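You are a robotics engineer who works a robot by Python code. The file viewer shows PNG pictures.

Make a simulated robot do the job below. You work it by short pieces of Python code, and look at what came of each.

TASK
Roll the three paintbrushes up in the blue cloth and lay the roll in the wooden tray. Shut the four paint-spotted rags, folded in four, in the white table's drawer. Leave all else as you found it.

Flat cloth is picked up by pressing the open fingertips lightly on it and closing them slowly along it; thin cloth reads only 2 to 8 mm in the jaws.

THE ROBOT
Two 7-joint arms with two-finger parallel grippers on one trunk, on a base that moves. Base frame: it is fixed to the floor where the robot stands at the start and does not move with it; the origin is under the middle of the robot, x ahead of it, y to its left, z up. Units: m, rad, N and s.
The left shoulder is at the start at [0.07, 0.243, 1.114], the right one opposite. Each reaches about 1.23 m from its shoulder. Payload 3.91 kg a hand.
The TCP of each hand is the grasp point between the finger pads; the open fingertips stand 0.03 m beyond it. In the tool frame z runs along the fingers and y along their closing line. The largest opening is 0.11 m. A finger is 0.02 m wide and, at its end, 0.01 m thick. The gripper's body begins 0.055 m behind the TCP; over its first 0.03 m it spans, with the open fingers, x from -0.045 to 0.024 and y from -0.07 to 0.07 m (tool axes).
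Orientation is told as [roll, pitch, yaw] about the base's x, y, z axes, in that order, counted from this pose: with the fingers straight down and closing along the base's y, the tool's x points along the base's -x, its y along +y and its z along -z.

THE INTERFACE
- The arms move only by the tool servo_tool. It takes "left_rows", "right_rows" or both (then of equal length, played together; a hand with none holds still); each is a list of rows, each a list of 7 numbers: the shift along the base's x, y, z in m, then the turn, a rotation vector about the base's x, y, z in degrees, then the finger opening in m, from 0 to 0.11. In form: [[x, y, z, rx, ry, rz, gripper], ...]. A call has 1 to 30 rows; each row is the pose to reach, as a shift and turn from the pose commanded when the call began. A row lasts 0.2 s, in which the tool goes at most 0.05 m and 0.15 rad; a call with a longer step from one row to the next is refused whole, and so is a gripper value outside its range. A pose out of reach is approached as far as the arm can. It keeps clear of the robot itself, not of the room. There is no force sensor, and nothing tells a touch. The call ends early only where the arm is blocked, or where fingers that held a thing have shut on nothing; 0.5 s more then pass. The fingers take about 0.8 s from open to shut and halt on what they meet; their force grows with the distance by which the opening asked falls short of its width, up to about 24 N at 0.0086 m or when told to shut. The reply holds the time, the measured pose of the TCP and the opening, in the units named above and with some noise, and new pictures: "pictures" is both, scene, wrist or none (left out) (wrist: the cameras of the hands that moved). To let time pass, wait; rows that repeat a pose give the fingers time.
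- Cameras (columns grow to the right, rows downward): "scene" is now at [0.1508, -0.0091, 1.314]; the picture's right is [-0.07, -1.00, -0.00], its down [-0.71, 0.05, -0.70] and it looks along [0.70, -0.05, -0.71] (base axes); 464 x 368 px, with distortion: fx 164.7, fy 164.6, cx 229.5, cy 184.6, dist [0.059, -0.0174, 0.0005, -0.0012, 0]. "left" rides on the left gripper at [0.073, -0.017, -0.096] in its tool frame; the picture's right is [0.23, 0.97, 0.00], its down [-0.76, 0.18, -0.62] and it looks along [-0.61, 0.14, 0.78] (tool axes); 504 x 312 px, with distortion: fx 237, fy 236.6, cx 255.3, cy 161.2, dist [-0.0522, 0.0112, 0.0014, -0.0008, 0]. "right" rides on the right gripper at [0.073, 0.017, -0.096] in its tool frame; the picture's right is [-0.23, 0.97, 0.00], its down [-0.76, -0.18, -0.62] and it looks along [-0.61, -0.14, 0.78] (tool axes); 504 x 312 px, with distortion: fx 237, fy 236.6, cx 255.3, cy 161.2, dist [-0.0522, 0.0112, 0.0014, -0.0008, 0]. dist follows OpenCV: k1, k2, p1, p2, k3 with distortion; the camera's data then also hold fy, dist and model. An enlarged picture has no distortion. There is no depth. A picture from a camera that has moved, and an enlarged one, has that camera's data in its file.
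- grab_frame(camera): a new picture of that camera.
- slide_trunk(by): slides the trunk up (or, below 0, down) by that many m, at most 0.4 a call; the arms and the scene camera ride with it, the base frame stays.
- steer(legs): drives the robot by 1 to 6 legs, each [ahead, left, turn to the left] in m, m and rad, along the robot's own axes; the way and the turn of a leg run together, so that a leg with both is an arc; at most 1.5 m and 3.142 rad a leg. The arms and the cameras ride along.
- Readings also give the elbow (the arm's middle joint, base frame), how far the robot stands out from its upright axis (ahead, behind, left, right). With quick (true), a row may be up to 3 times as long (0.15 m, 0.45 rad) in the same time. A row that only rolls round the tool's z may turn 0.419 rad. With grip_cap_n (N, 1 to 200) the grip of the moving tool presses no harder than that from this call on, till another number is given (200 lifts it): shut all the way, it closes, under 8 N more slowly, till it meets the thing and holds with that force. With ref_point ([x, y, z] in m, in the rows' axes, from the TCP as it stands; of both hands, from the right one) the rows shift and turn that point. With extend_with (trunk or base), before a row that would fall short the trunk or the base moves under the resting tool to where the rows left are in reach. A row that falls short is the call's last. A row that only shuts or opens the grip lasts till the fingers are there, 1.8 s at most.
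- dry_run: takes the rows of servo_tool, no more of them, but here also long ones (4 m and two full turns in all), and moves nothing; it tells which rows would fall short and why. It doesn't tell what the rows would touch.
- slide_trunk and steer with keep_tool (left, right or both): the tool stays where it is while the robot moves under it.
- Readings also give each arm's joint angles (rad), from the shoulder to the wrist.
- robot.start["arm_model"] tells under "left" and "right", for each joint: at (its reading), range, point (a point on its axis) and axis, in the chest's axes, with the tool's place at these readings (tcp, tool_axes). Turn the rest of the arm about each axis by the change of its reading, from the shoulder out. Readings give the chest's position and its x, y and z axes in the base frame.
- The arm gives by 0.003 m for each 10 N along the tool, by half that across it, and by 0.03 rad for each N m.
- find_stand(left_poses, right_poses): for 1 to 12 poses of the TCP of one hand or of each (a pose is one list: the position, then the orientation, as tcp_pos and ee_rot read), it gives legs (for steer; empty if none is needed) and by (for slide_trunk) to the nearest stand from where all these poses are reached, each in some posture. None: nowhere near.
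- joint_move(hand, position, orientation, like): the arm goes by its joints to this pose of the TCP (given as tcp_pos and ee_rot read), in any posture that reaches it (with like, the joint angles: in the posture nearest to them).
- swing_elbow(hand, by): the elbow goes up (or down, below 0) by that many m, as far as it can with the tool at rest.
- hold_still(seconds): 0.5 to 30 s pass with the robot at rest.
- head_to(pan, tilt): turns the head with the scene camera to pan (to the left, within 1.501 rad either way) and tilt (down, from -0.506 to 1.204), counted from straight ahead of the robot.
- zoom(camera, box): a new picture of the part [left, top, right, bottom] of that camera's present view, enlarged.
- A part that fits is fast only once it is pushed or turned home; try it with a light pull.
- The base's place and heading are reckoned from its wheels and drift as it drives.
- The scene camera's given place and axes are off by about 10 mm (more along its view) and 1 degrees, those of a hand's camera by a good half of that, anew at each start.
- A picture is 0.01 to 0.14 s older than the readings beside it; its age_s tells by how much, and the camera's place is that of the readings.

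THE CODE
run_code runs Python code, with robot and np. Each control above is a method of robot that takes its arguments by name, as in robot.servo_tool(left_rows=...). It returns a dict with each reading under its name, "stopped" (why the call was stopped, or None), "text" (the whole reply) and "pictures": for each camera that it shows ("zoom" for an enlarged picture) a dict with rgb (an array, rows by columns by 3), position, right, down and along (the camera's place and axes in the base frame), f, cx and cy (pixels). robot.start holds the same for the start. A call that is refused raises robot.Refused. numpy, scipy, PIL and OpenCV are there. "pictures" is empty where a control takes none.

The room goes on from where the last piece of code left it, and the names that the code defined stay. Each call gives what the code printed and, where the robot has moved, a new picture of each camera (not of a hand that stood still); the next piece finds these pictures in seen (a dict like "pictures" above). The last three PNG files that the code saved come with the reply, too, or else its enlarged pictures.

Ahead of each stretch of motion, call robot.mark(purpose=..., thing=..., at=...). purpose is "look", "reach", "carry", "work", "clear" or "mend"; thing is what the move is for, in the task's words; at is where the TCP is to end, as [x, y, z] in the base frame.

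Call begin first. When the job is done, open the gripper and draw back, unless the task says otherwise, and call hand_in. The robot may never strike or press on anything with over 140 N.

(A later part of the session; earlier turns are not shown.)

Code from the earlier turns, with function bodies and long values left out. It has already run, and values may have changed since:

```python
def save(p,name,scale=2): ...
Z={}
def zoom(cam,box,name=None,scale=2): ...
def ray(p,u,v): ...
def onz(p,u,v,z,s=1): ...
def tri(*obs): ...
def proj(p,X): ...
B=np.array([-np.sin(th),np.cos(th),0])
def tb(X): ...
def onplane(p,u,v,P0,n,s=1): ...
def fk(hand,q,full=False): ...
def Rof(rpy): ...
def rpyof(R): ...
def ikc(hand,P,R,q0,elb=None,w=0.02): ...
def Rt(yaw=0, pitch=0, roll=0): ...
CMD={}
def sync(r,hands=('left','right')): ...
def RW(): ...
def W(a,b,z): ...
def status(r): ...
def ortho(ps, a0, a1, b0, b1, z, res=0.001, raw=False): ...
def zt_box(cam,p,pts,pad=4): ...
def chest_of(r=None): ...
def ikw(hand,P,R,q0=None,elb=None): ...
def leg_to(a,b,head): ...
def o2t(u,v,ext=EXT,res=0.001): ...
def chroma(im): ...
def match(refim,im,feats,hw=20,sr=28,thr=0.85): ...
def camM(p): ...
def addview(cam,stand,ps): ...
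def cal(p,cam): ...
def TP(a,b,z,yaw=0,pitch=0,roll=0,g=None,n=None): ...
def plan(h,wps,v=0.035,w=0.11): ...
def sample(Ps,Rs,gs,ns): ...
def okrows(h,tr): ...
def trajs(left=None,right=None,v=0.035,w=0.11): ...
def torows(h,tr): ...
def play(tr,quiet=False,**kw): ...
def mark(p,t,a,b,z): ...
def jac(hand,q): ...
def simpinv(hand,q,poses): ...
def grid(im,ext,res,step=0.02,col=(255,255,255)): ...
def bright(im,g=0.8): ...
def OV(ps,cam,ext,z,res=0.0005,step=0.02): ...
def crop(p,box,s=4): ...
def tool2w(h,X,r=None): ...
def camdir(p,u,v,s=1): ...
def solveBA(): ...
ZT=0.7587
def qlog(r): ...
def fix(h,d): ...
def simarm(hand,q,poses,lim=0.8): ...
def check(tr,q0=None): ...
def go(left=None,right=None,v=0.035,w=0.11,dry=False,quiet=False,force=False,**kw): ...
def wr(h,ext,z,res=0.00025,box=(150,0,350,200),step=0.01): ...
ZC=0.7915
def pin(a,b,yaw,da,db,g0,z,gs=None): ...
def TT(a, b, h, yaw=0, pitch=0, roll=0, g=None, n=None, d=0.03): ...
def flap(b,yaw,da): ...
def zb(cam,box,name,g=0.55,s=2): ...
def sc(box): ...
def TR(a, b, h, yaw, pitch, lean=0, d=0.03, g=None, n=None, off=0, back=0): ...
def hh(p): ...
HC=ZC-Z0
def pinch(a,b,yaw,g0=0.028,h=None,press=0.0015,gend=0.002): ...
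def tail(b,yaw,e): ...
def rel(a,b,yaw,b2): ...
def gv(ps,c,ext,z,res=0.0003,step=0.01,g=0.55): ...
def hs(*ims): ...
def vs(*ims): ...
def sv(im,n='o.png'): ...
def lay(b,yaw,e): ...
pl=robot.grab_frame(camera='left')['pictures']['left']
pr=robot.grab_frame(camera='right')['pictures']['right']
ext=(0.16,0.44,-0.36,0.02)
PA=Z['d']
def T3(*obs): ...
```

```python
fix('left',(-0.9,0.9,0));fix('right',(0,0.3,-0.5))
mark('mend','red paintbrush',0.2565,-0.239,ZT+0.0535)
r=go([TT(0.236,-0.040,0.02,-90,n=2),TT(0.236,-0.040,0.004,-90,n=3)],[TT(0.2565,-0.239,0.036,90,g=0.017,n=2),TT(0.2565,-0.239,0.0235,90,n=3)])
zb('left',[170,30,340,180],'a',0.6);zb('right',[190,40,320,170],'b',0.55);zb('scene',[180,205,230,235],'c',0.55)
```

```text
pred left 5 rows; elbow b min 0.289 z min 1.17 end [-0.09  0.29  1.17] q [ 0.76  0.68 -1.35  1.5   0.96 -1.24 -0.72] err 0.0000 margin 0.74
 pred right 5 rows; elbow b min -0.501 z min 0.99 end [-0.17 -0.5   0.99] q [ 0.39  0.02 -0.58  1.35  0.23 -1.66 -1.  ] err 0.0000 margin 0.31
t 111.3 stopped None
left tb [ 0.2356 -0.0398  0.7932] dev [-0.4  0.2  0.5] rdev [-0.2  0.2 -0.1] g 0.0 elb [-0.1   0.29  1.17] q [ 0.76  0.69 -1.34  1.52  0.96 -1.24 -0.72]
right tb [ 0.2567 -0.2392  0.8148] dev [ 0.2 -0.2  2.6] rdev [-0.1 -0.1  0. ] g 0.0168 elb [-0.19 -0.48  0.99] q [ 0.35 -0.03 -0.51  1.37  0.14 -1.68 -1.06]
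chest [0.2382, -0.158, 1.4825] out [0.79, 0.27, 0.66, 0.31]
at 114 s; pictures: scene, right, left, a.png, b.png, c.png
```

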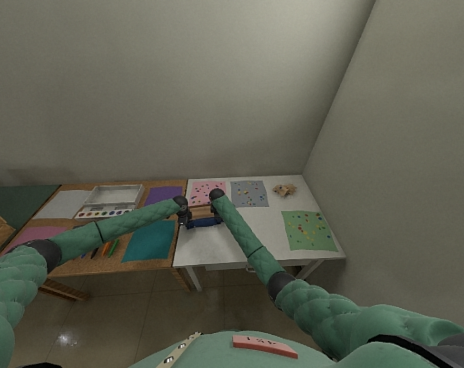

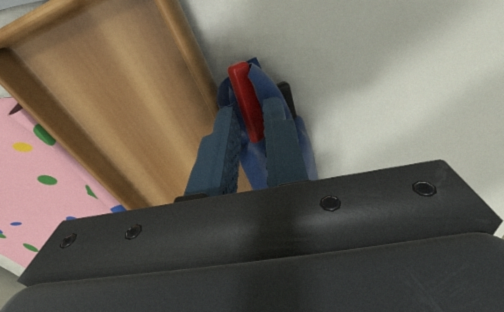

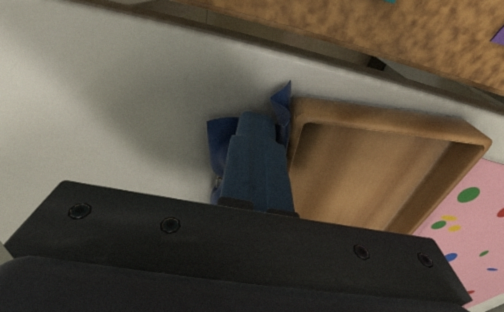

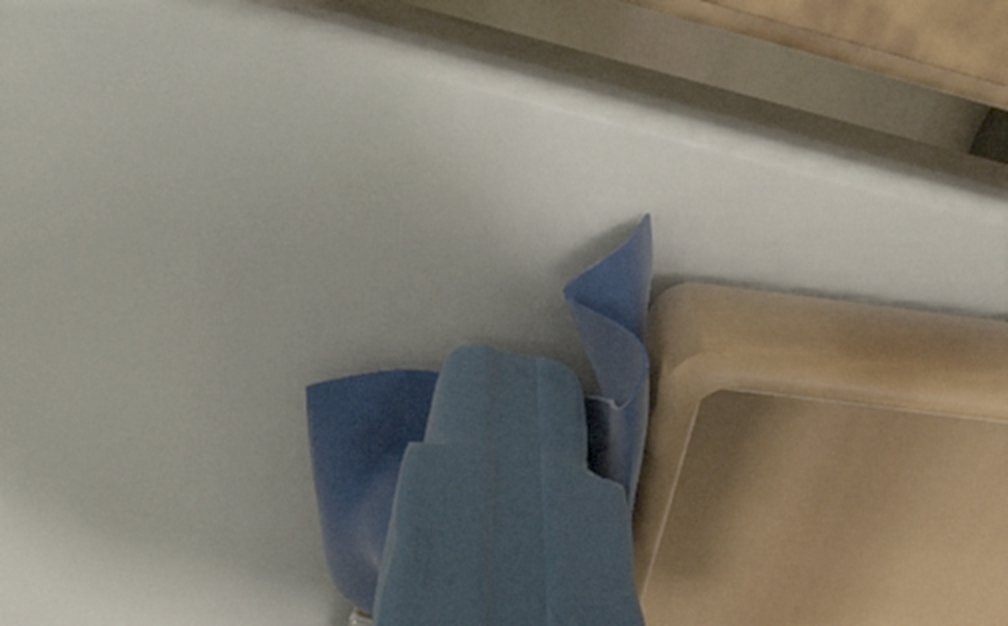

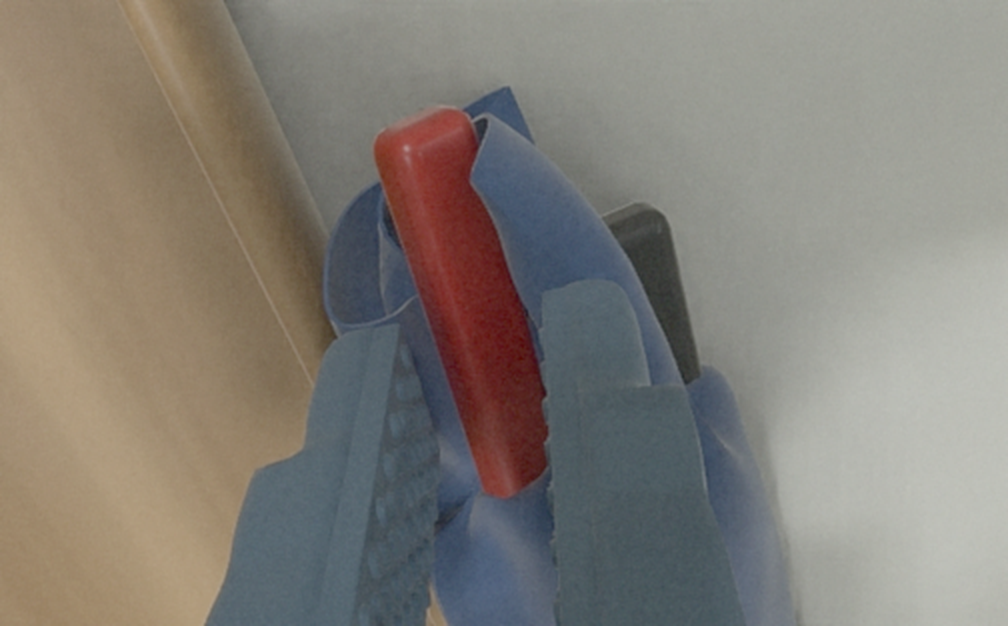

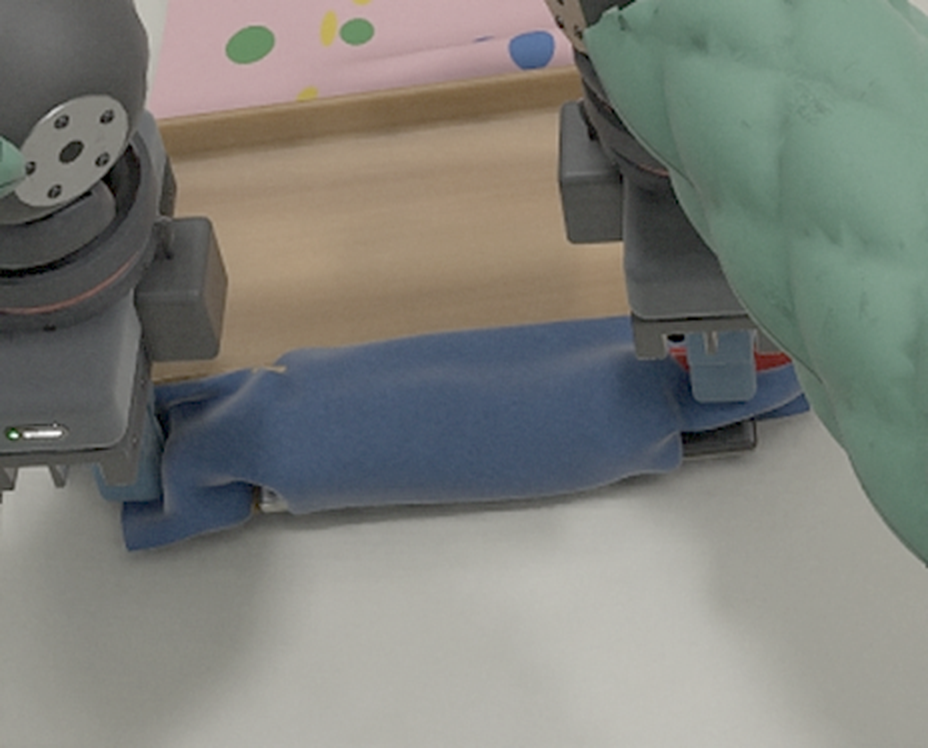

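```python
mark('mend','red paintbrush',0.2565,-0.30,ZT+0.058)
r=go([TT(0.236,-0.040,0.0025,-90,n=1),TT(0.236,-0.040,0.0025,-90,n=1)],[TT(0.2568,-0.239,0.0262,90,n=1),TT(0.2568,-0.239,0.0262,90,g=0,n=1)],grip_cap_n=24)
if r['right_grip_width']>0.008:
    r=go(None,[TT(0.2568,-0.245,0.028,90,n=2),TT(0.2568,-0.30,0.028,90,n=5)])
zb('right',[190,40,320,200],'b',0.55);zb('scene',[180,205,240,240],'c',0.55)
```

```text
pred left 2 rows; elbow b min 0.288 z min 1.16 end [-0.1   0.29  1.16] q [ 0.76  0.68 -1.34  1.5   0.96 -1.24 -0.73] err 0.0000 margin 0.77
 pred right 2 rows; elbow b min -0.489 z min 0.99 end [-0.18 -0.49  0.99] q [ 0.37 -0.   -0.54  1.35  0.19 -1.67 -1.03] err 0.0000 margin 0.34
t 115.6 stopped None
left tb [ 0.2359 -0.04    0.7925] dev [-0.1  0.   1.3] rdev [-0.2  0.2 -0.1] g 0.0 elb [-0.1   0.29  1.17] q [ 0.76  0.69 -1.34  1.52  0.96 -1.24 -0.72]
right tb [ 0.2567 -0.2392  0.8147] dev [-0.1 -0.2 -0.2] rdev [-0.2 -0.   0. ] g 0.0 elb [-0.19 -0.48  0.99] q [ 0.35 -0.03 -0.51  1.37  0.14 -1.69 -1.06]
chest [0.2387, -0.1576, 1.4824] out [0.79, 0.27, 0.66, 0.31]
at 116 s; pictures: scene, right, b.png, c.png
```

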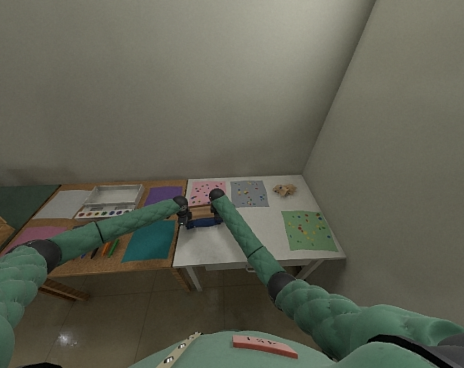

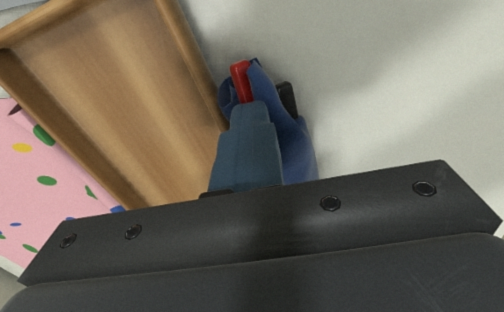

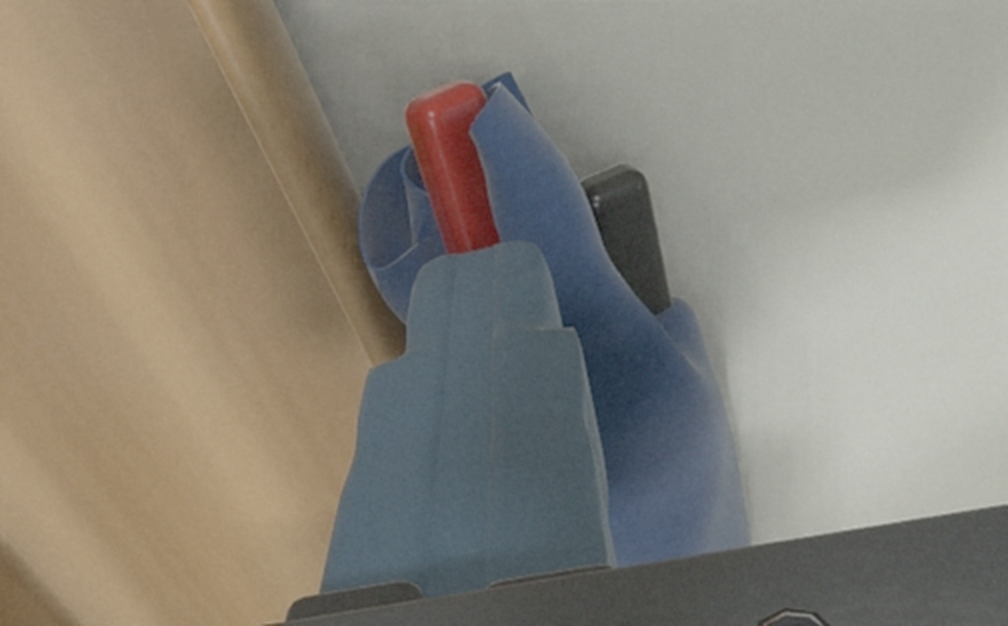

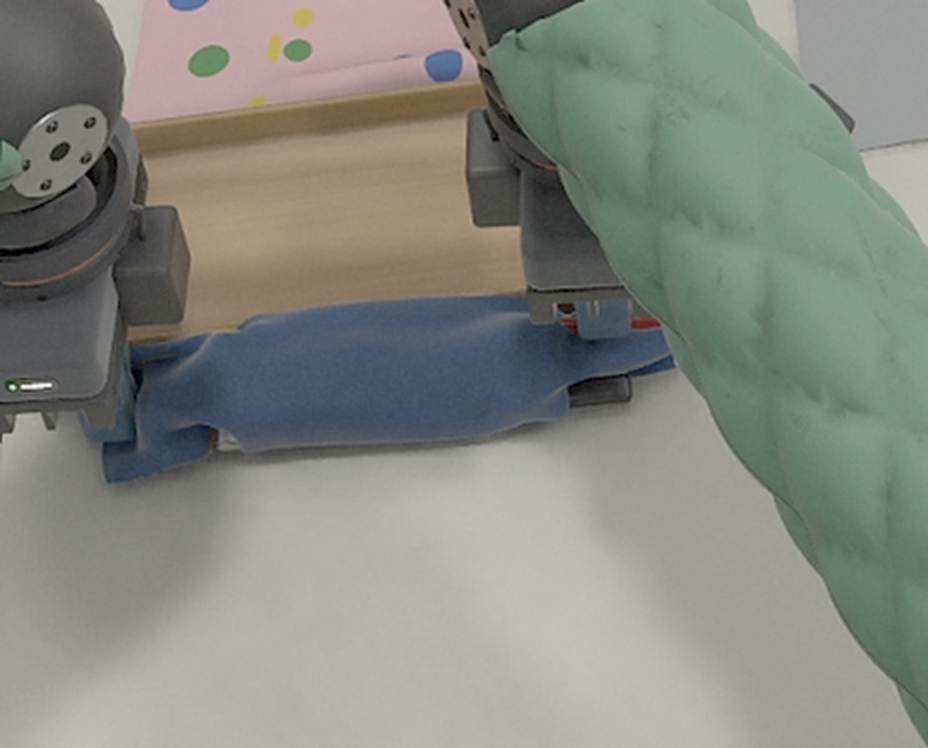

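```python
def onb(p,c,u,v,b,s=2):
    t=tb(onplane(cal(p,c),u,v,W(0,b,0),B,s));t[2]-=ZT;return t
def onh(p,c,u,v,h,s=2):
    t=tb(onz(cal(p,c),u,v,ZT+h,s));t[2]-=ZT;return t
print(onb(Z['b'],'right',432,113,-0.2678))
for h in (0.016,0.02,0.024,0.028):
    print(h,onh(Z['b'],'right',406,104,h),onh(Z['b'],'right',484,88,h),onh(Z['b'],'right',447,253,h))
print('scene red',[onh(Z['c'],'scene',648,318,h) for h in (0.02,0.025,0.03)])
print('black',onh(Z['b'],'right',597,200,0.0135),onh(Z['b'],'right',645,180,0.0135),onh(Z['b'],'right',668,305,0.0135),onh(Z['c'],'scene',628,378,0.0135),onh(Z['c'],'scene',572,385,0.0135))
print('rim',onh(Z['b'],'right',188,10,0.022),onh(Z['b'],'right',372,360,0.022),onh(Z['b'],'right',240,0,0.002))
ext=(0.20,0.30,-0.30,-0.18)
sv(hs(gv([Z['b']],'right',ext,ZT+0.024,0.00025),gv([Z['c']],'scene',ext,ZT+0.024,0.00025)))
```

```text
[ 0.2573 -0.2678  0.0214]
0.016 [ 0.2615 -0.2684  0.016 ] [ 0.2497 -0.268   0.016 ] [ 0.2618 -0.2443  0.016 ]
0.02 [ 0.2608 -0.2695  0.02  ] [ 0.2493 -0.2691  0.02  ] [ 0.2611 -0.246   0.02  ]
0.024 [ 0.2601 -0.2705  0.024 ] [ 0.249  -0.2701  0.024 ] [ 0.2604 -0.2477  0.024 ]
0.028 [ 0.2595 -0.2715  0.028 ] [ 0.2487 -0.2712  0.028 ] [ 0.2597 -0.2495  0.028 ]
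scene red [array([ 0.2589, -0.2575,  0.02  ]), array([ 0.2557, -0.2576,  0.025 ]), array([ 0.2525, -0.2577,  0.03  ])]
black [ 0.2363 -0.2465  0.0135] [ 0.2283 -0.2481  0.0135] [ 0.2274 -0.2252  0.0135] [ 0.2354 -0.2486  0.0135] [ 0.2335 -0.226   0.0135]
rim [ 0.2853 -0.2882  0.022 ] [ 0.2784 -0.2309  0.022 ] [ 0.2841 -0.2852  0.002 ]
at 116 s; pictures: o.png
```

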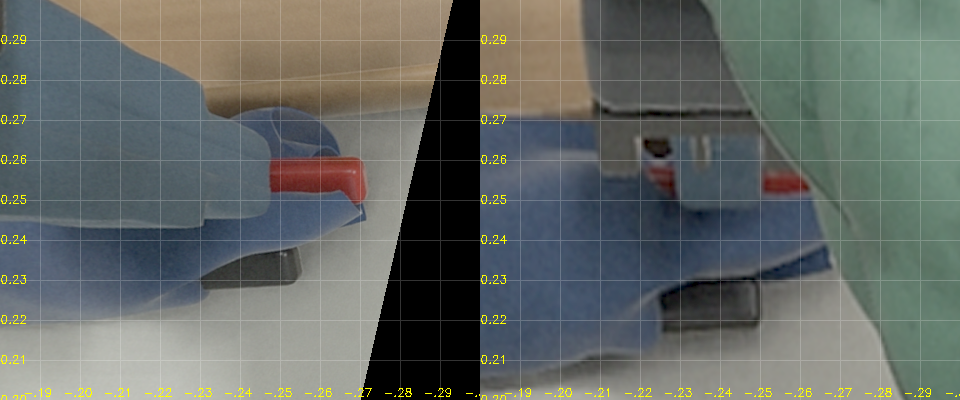

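```python
mark('mend','red paintbrush',0.2555,-0.263,ZT+0.042)
r=go(None,[TT(0.257,-0.262,0.027,90,n=2),TT(0.256,-0.263,0.0225,90,g=0.008,n=2),TT(0.255,-0.263,0.021,90,g=0.021,n=2),TT(0.255,-0.263,0.0115,90,n=3)])
zb('right',[190,40,320,200],'b',0.55)
if abs(r['right_tcp_pos'][2]-CMD['right'][0][2])<0.0015:
    r=go(None,[TT(0.255,-0.263,0.0115,90,g=0,n=1)])
    zb('right',[190,40,320,200],'c',0.55)
```

```text
pred right 9 rows; elbow b min -0.519 z min 0.99 end [-0.18 -0.52  0.99] q [ 0.38  0.06 -0.58  1.35  0.25 -1.64 -1.02] err 0.0000 margin 0.33
t 117.8 stopped None
left tb [ 0.2359 -0.04    0.7925] dev [-0.1  0.   1.3] rdev [-0.2  0.2 -0.1] g 0.0 elb [-0.1   0.29  1.17] q [ 0.76  0.69 -1.34  1.52  0.96 -1.24 -0.72]
right tb [ 0.2554 -0.2636  0.8004] dev [ 0.4 -0.6  0.2] rdev [-0.1  0.2  0. ] g 0.021 elb [-0.2  -0.49  0.98] q [ 0.34 -0.   -0.48  1.37  0.15 -1.67 -1.09]
chest [0.2388, -0.1578, 1.4824] out [0.79, 0.27, 0.65, 0.32]
 pred right 1 rows; elbow b min -0.493 z min 0.99 end [-0.19 -0.49  0.99] q [ 0.34  0.   -0.5   1.35  0.17 -1.65 -1.08] err 0.0000 margin 0.35
t 118.8 stopped None
left tb [ 0.2358 -0.0399  0.7925] dev [-0.2  0.1  1.3] rdev [-0.2  0.2 -0.1] g 0.0 elb [-0.1   0.29  1.17] q [ 0.76  0.69 -1.34  1.52  0.96 -1.24 -0.72]
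right tb [ 0.2545 -0.263   0.8001] dev [-0.5  0.  -0.1] rdev [-0.2 -0.1  0.1] g 0.0136 elb [-0.2  -0.49  0.98] q [ 0.33 -0.   -0.49  1.37  0.14 -1.66 -1.09]
chest [0.2387, -0.1578, 1.4824] out [0.79, 0.27, 0.65, 0.32]
at 120 s; pictures: scene, right, b.png, c.png
```

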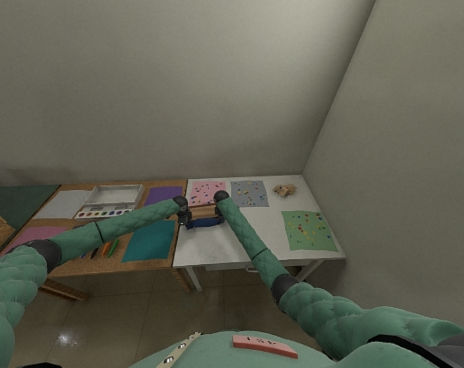

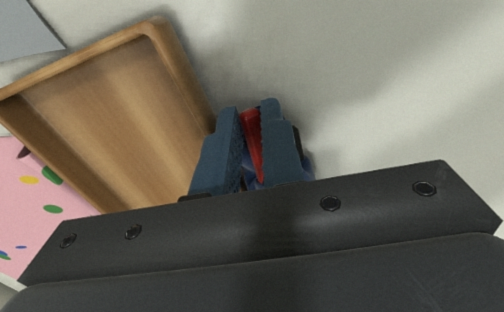

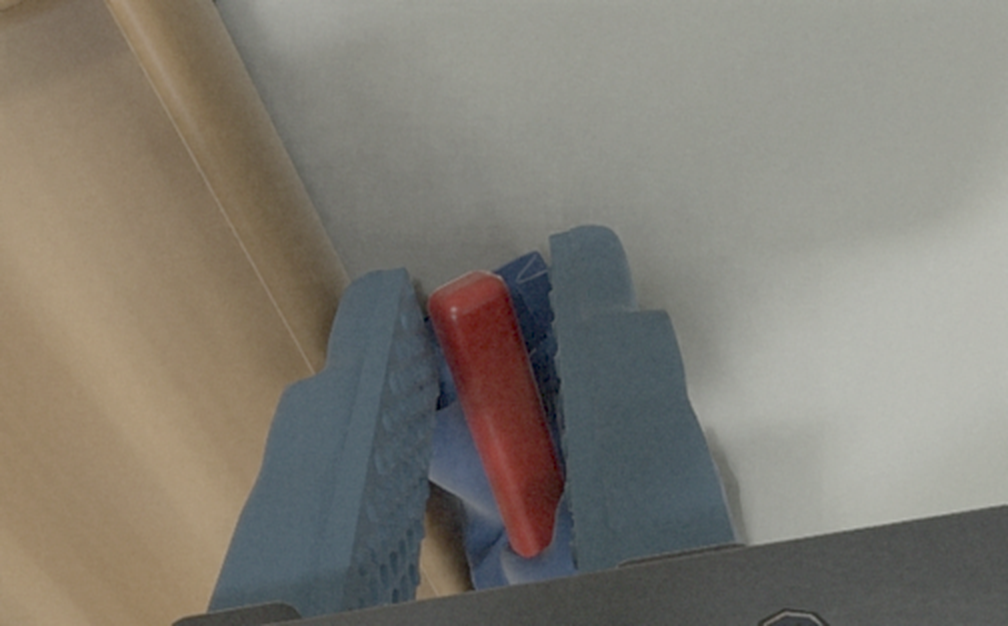

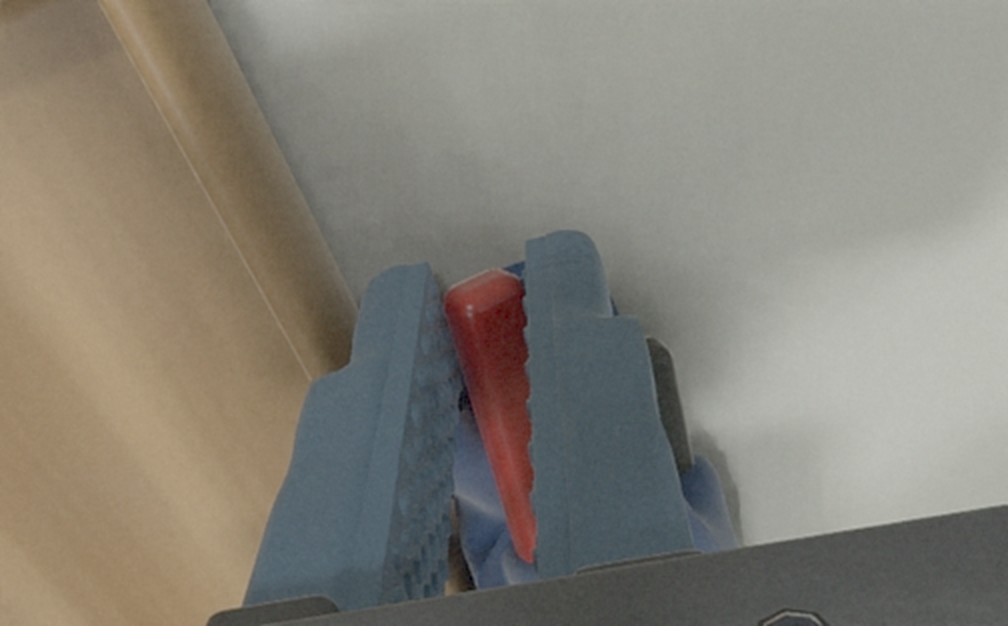

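```python
mark('mend','red paintbrush',0.255,-0.315,ZT+0.044)
r=go(None,[TT(0.255,-0.27,0.014,90,n=2),TT(0.255,-0.315,0.014,90,n=5)])
zb('right',[190,40,320,200],'b',0.55);zb('scene',[180,205,240,240],'c',0.55)
```

```text
pred right 7 rows; elbow b min -0.542 z min 0.99 end [-0.19 -0.54  0.99] q [ 0.34  0.09 -0.51  1.4   0.25 -1.66 -1.08] err 0.0000 margin 0.35
t 121.3 stopped None
left tb [ 0.2357 -0.04    0.7911] dev [-0.3  0.  -0.1] rdev [-0.2  0.3 -0.1] g 0.0 elb [-0.1   0.29  1.17] q [ 0.76  0.69 -1.34  1.52  0.96 -1.24 -0.72]
right tb [ 0.2552 -0.3154  0.803 ] dev [ 0.2 -0.4  0.3] rdev [-0.3 -0.1  0.1] g 0.0136 elb [-0.21 -0.53  0.98] q [ 0.32  0.06 -0.46  1.42  0.18 -1.68 -1.12]
chest [0.2394, -0.1584, 1.4823] out [0.79, 0.27, 0.65, 0.34]
at 122 s; pictures: scene, right, b.png, c.png
```

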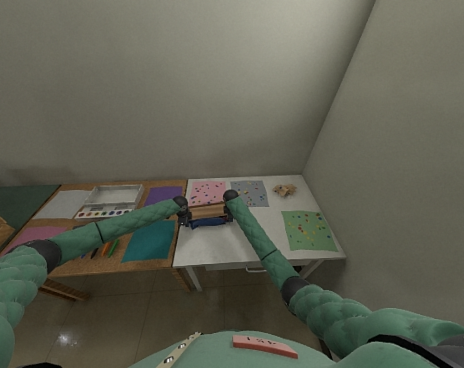

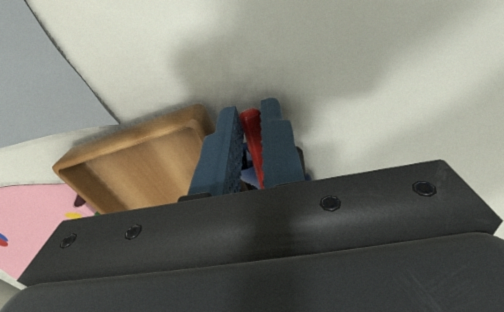

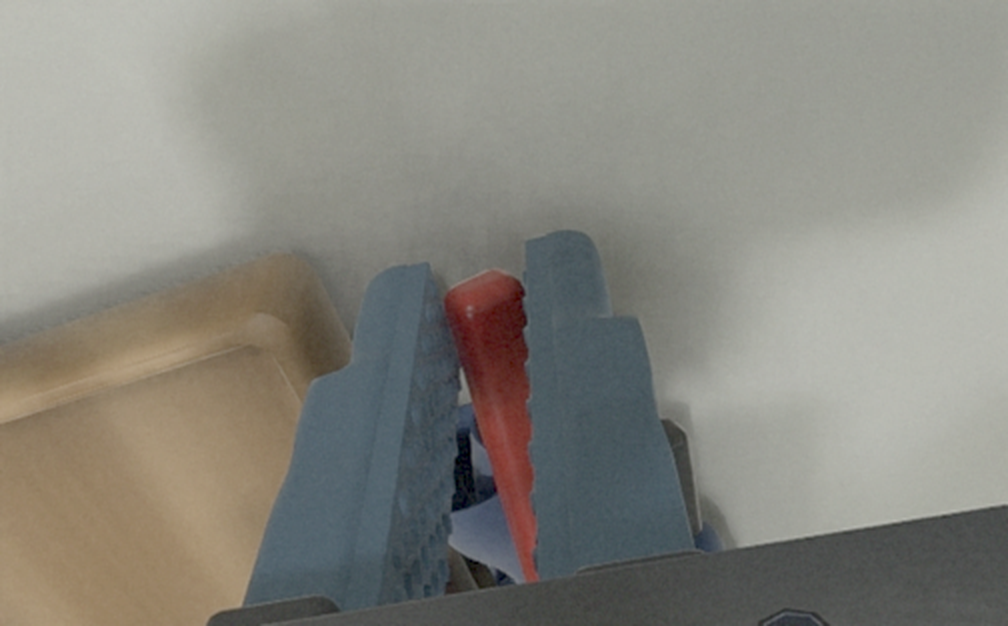

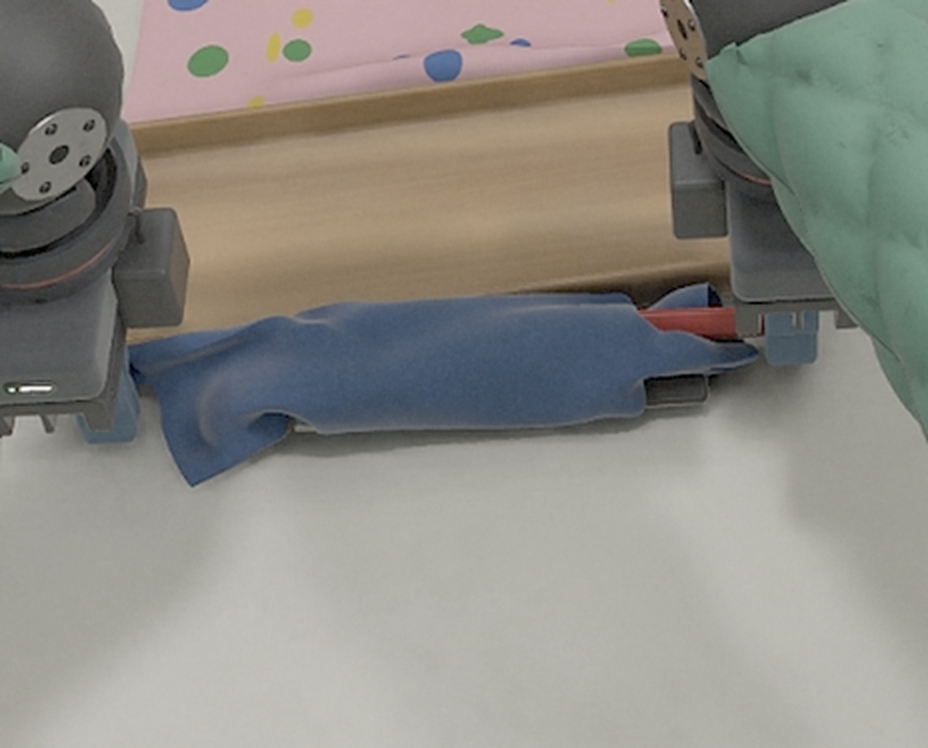

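```python
mark('mend','blue cloth',0.229,-0.078,ZT+0.06)
r=go([TT(0.234,-0.042,0.025,-90,g=0.015,n=2),TT(0.229,-0.075,0.034,-90,g=0.046,n=3)])
zb('left',[150,30,360,200],'a',0.55);zb('scene',[180,205,225,235],'c',0.55)
ext=(0.18,0.30,-0.16,-0.02)
sv(hs(gv([Z['a']],'left',ext,ZT+0.008,0.00028),gv([Z['c']],'scene',ext,ZT+0.008,0.00028)))
```

```text
pred left 5 rows; elbow b min 0.282 z min 1.17 end [-0.09  0.28  1.17] q [ 0.78  0.67 -1.34  1.57  0.95 -1.3  -0.66] err 0.0000 margin 0.71
t 123.1 stopped None
left tb [ 0.2289 -0.0758  0.8232] dev [-0.1 -0.8  0.5] rdev [ 0.1 -0.  -0.1] g 0.0458 elb [-0.09  0.28  1.18] q [ 0.78  0.68 -1.35  1.59  0.95 -1.3  -0.65]
right tb [ 0.2551 -0.3151  0.8025] dev [ 0.1 -0.1 -0.2] rdev [-0.3 -0.1  0.1] g 0.0136 elb [-0.21 -0.53  0.98] q [ 0.32  0.06 -0.46  1.42  0.18 -1.68 -1.12]
chest [0.2397, -0.1587, 1.4828] out [0.79, 0.27, 0.65, 0.34]
at 123 s; pictures: scene, left, a.png, c.png, o.png
```

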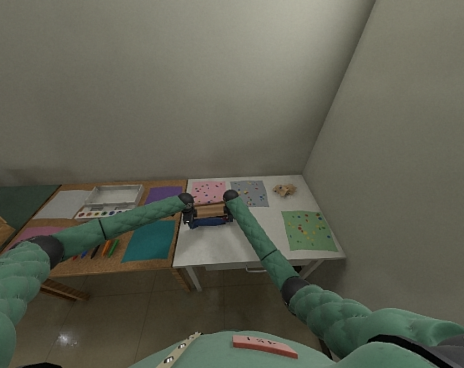

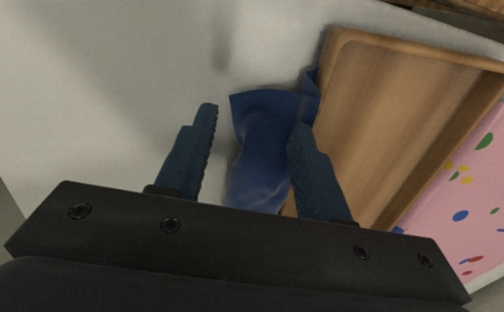

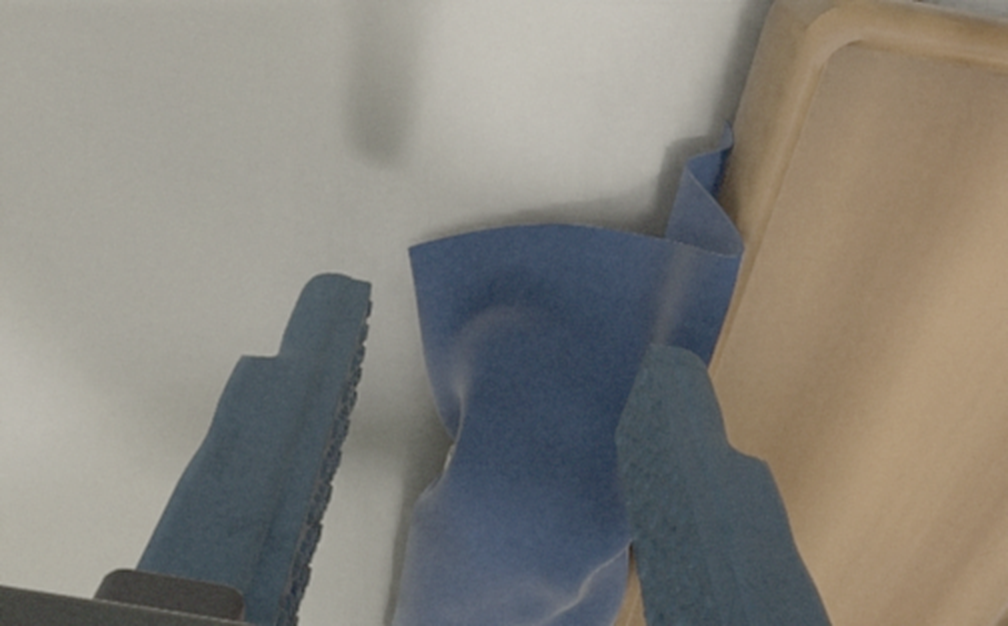

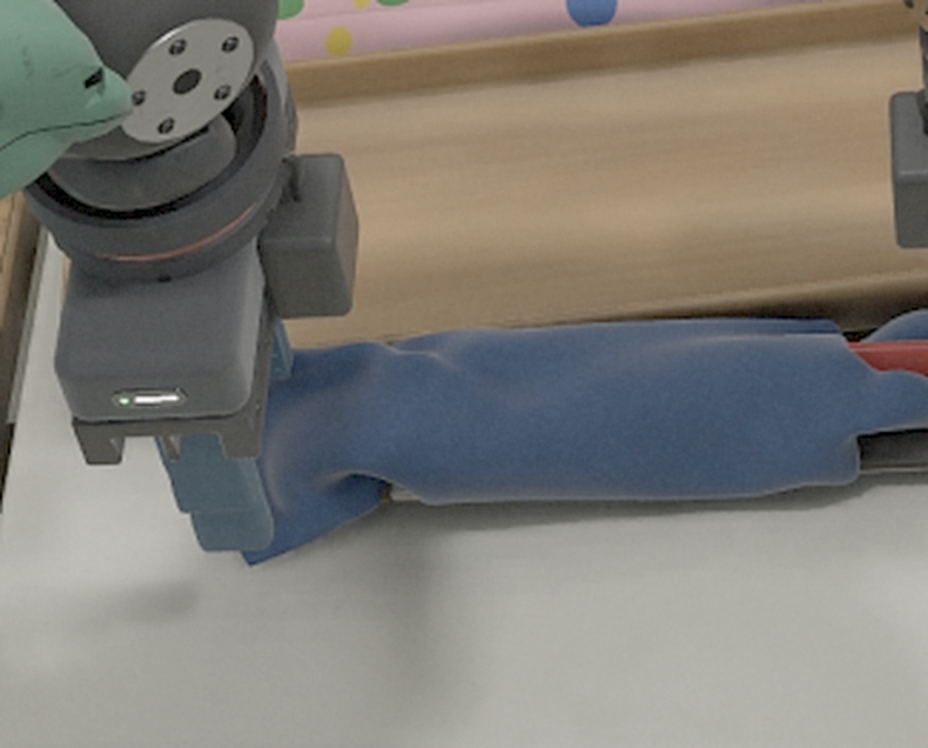

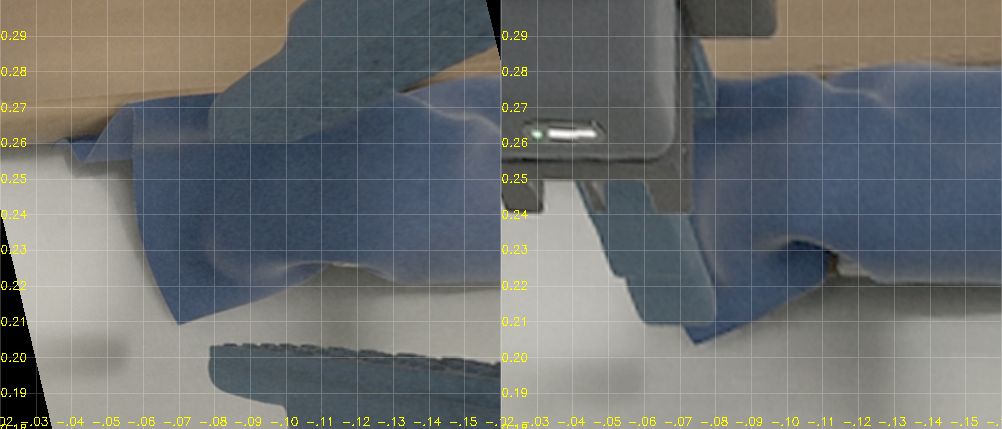

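```python
mark('mend','blue cloth',0.229,-0.066,ZC+0.001)
r=go([TT(0.228,-0.066,0.02,-90,n=2),TT(0.228,-0.066,HC+0.0005,-90,n=2),TT(0.229,-0.067,HC,-90,g=0.03,n=1),TT(0.230,-0.068,HC,-90,g=0.015,n=1),TT(0.230,-0.068,HC,-90,g=0.0,n=1)],grip_cap_n=20)
zb('left',[170,30,340,180],'a',0.55)
```

```text
pred left 7 rows; elbow b min 0.275 z min 1.16 end [-0.09  0.28  1.16] q [ 0.76  0.65 -1.36  1.51  0.94 -1.25 -0.68] err 0.0000 margin 0.73
t 125.7 stopped None
left tb [ 0.2305 -0.0683  0.7934] dev [ 0.5 -0.3  1.9] rdev [-0.3 -0.   0.1] g 0.0026 elb [-0.09  0.28  1.16] q [ 0.76  0.66 -1.35  1.53  0.94 -1.25 -0.68]
right tb [ 0.2548 -0.315   0.8025] dev [-0.2 -0.  -0.2] rdev [-0.4 -0.1  0.1] g 0.0136 elb [-0.21 -0.53  0.98] q [ 0.32  0.06 -0.46  1.42  0.18 -1.68 -1.12]
chest [0.2388, -0.1587, 1.4828] out [0.79, 0.27, 0.64, 0.34]
at 127 s; pictures: scene, left, a.png
```

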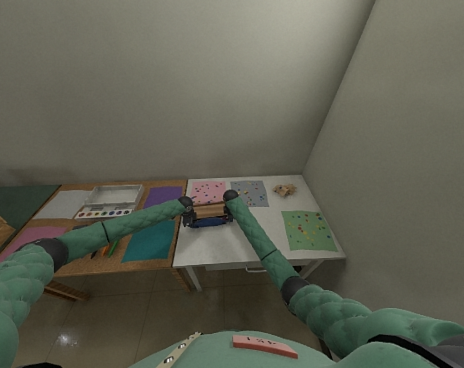

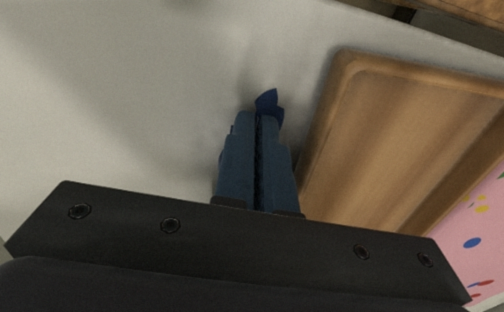

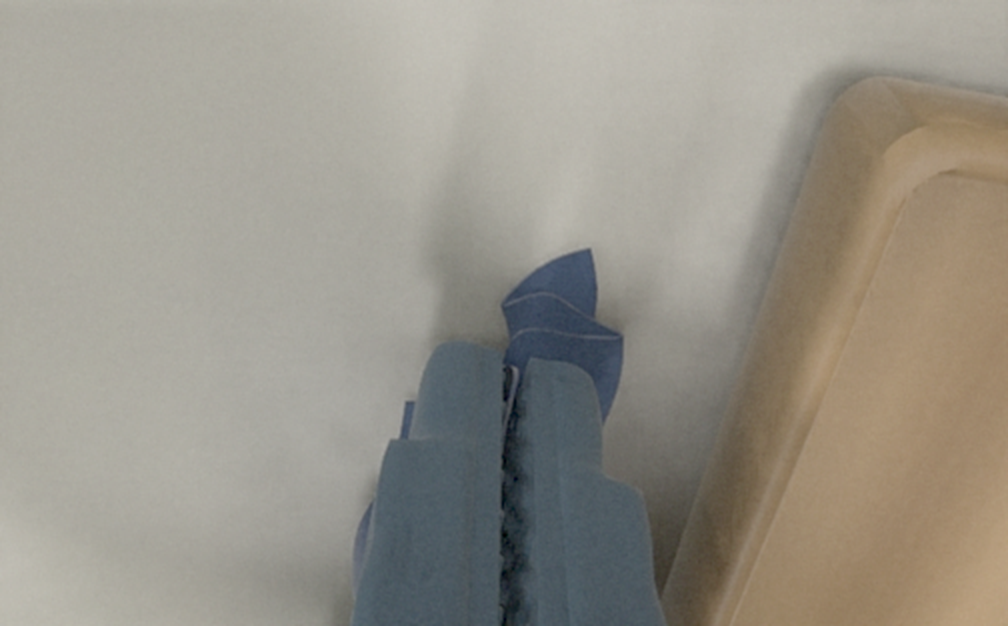

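```python
mark('mend','red paintbrush',0.257,-0.395,ZT+0.045)
r=go(None,[TT(0.257,-0.395,0.015,90,n=8)])
zb('left',[170,30,340,180],'a',0.55);zb('scene',[180,205,250,245],'c',0.55)
```

```text
pred right 8 rows; elbow b min -0.597 z min 0.98 end [-0.2  -0.6   0.99] q [ 0.33  0.19 -0.47  1.44  0.32 -1.65 -1.13] err 0.0000 margin 0.34
t 129.5 stopped None
left tb [ 0.2304 -0.0686  0.7935] dev [ 0.4 -0.6  2. ] rdev [-0.4 -0.   0.1] g 0.0024 elb [-0.1   0.28  1.16] q [ 0.76  0.66 -1.35  1.53  0.94 -1.25 -0.68]
right tb [ 0.2569 -0.3948  0.8039] dev [-0.1  0.2  0.2] rdev [-0.2 -0.1  0.1] g 0.0134 elb [-0.22 -0.58  0.98] q [ 0.29  0.14 -0.4   1.47  0.23 -1.68 -1.19]
chest [0.2392, -0.1594, 1.4822] out [0.79, 0.27, 0.64, 0.39]
at 130 s; pictures: scene, right, a.png, c.png
```

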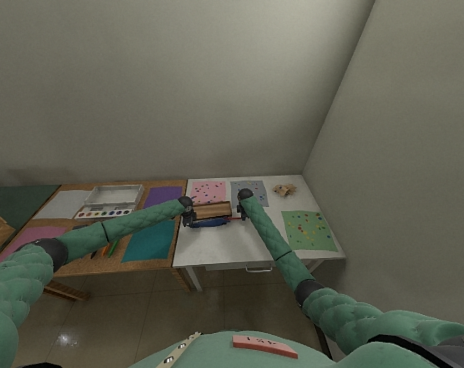

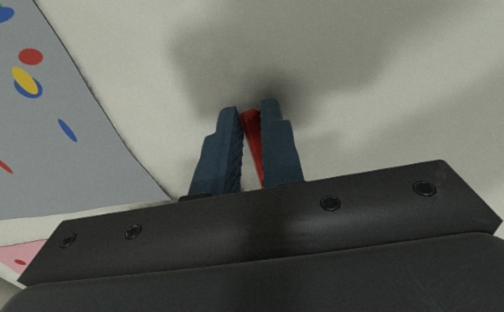

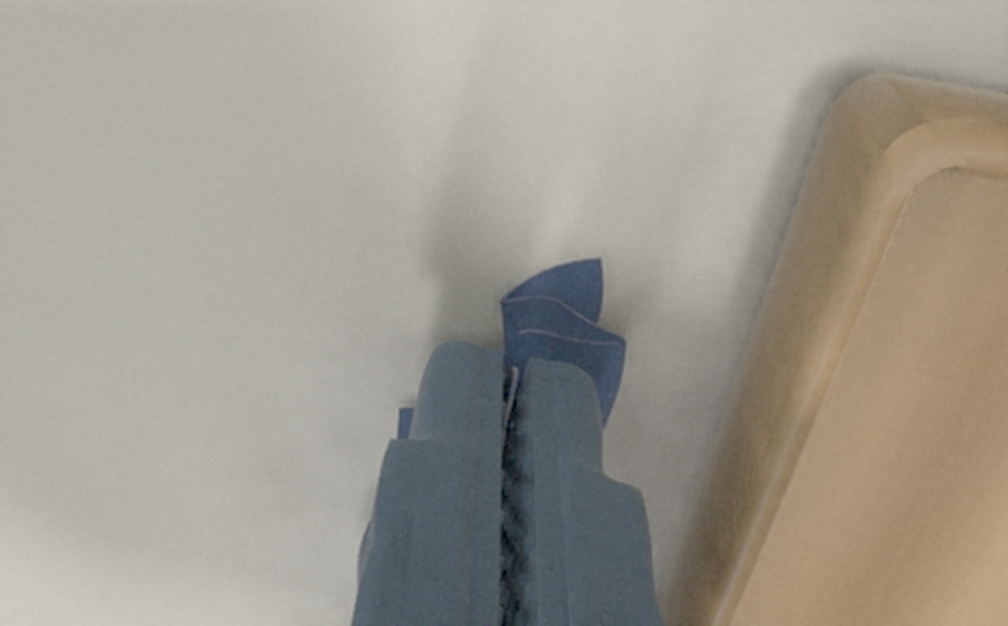

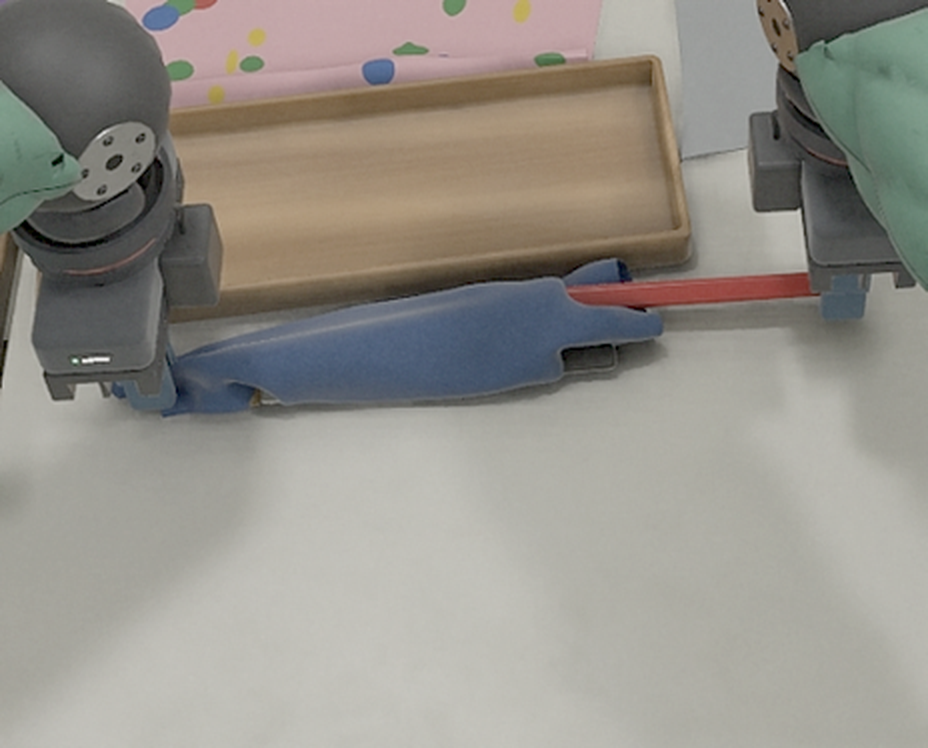

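```python
mark('mend','red paintbrush',0.257,-0.505,ZT+0.045)
r=go(None,[TT(0.259,-0.505,0.016,90,n=10)])
zb('scene',[185,205,265,250],'c',0.55)
```

```text
pred right 10 rows; elbow b min -0.670 z min 0.98 end [-0.21 -0.67  1.  ] q [ 0.31  0.33 -0.42  1.47  0.42 -1.62 -1.2 ] err 0.0000 margin 0.34
t 132.5 stopped None
left tb [ 0.2303 -0.0683  0.7935] dev [ 0.3 -0.3  2. ] rdev [-0.3 -0.   0.1] g 0.0024 elb [-0.1   0.28  1.16] q [ 0.76  0.66 -1.35  1.53  0.94 -1.25 -0.68]
right tb [ 0.2586 -0.5058  0.8046] dev [-0.4 -0.8 -0.1] rdev [-0.3 -0.1  0.1] g 0.0134 elb [-0.23 -0.64  0.98] q [ 0.27  0.26 -0.32  1.49  0.32 -1.66 -1.28]
chest [0.2395, -0.1607, 1.4825] out [0.79, 0.27, 0.64, 0.45]
at 132 s; pictures: scene, right, c.png
```

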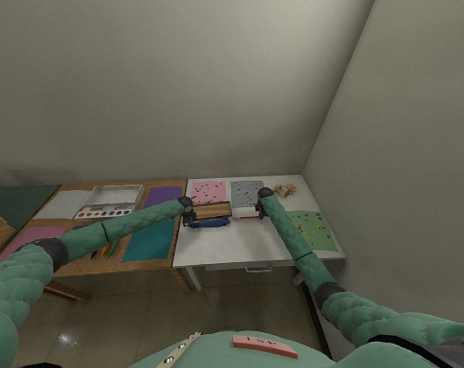

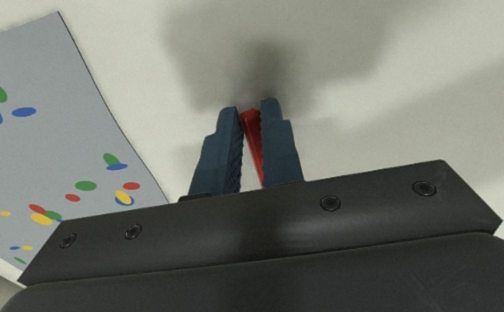

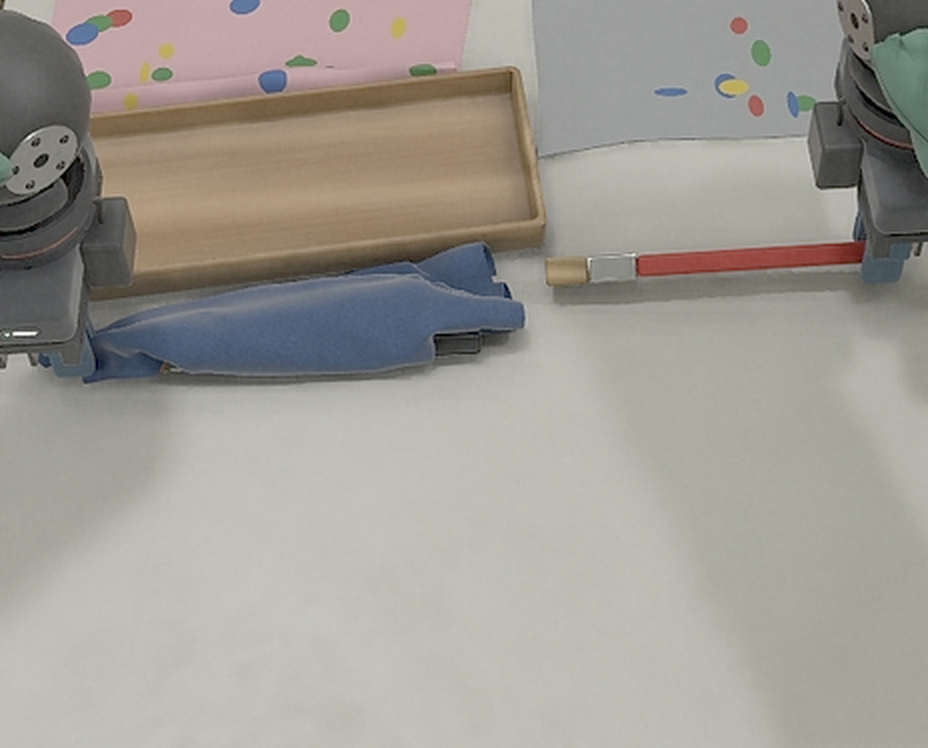

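```python
print(onh(Z['c'],'scene',481,333,0.0135),onh(Z['c'],'scene',481,347,0.0135),onh(Z['c'],'scene',437,336,0.0135),onh(Z['c'],'scene',165,366,0.0135))
mark('mend','red paintbrush',0.055,-0.29,ZT+0.036)
r=go(None,[TT(0.22,-0.50,0.025,90,n=2),TT(0.08,-0.36,0.025,90),TT(0.055,-0.29,0.014,90),TT(0.055,-0.29,0.006,90,n=2),TT(0.055,-0.29,0.006,90,g=0.024,n=1)])
mark('mend','black paintbrush',0.233,-0.275,ZT+0.065)
r=go(None,[TT(0.06,-0.29,0.03,90,n=2),TT(0.20,-0.28,0.045,90,g=0.02),TT(0.233,-0.277,0.036,90,n=2)])
zb('right',[190,40,320,200],'b',0.55);zb('scene',[180,205,240,262],'c',0.55)
ext=(0.19,0.29,-0.33,-0.22)
sv(hs(gv([Z['b']],'right',ext,ZT+0.0135,0.00025),gv([Z['c']],'scene',ext,ZT+0.0135,0.00025)))
```

```text
[ 0.2252 -0.2866  0.0135] [ 0.2167 -0.2863  0.0135] [ 0.2248 -0.263   0.0135] [ 0.2153 -0.1186  0.0135]
 pred right 14 rows; elbow b min -0.665 z min 0.96 end [-0.3  -0.64  0.97] q [ 0.15  0.29 -0.78  1.78  0.32 -1.67 -0.76] err 0.0000 margin 0.29
t 135.7 stopped None
left tb [ 0.2303 -0.068   0.7934] dev [ 0.3 -0.   1.9] rdev [-0.3 -0.   0.1] g 0.0024 elb [-0.09  0.28  1.16] q [ 0.76  0.66 -1.35  1.52  0.94 -1.25 -0.68]
right tb [ 0.0546 -0.2904  0.7949] dev [-0.4 -0.4  0.2] rdev [-0.3 -0.   0.1] g 0.0244 elb [-0.38 -0.55  0.94] q [-0.    0.1  -0.54  1.79  0.08 -1.73 -1.01]
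chest [0.2368, -0.1596, 1.4832] out [0.77, 0.27, 0.64, 0.36]
 pred right 9 rows; elbow b min -0.556 z min 0.95 end [-0.19 -0.55  0.99] q [ 0.36  0.11 -0.61  1.46  0.29 -1.69 -0.98] err 0.0000 margin 0.23
t 138.1 stopped None
left tb [ 0.2302 -0.068   0.7935] dev [0.2 0.  2. ] rdev [-0.3 -0.   0.1] g 0.0024 elb [-0.09  0.28  1.16] q [ 0.76  0.66 -1.35  1.53  0.94 -1.25 -0.68]
right tb [ 0.2327 -0.2767  0.8251] dev [-0.3  0.3  0.4] rdev [-0.4 -0.   0.1] g 0.0214 elb [-0.22 -0.51  0.98] q [ 0.3   0.02 -0.48  1.48  0.14 -1.73 -1.08]
chest [0.2385, -0.1584, 1.4826] out [0.77, 0.27, 0.64, 0.32]
at 138 s; pictures: scene, right, b.png, c.png, o.png
```

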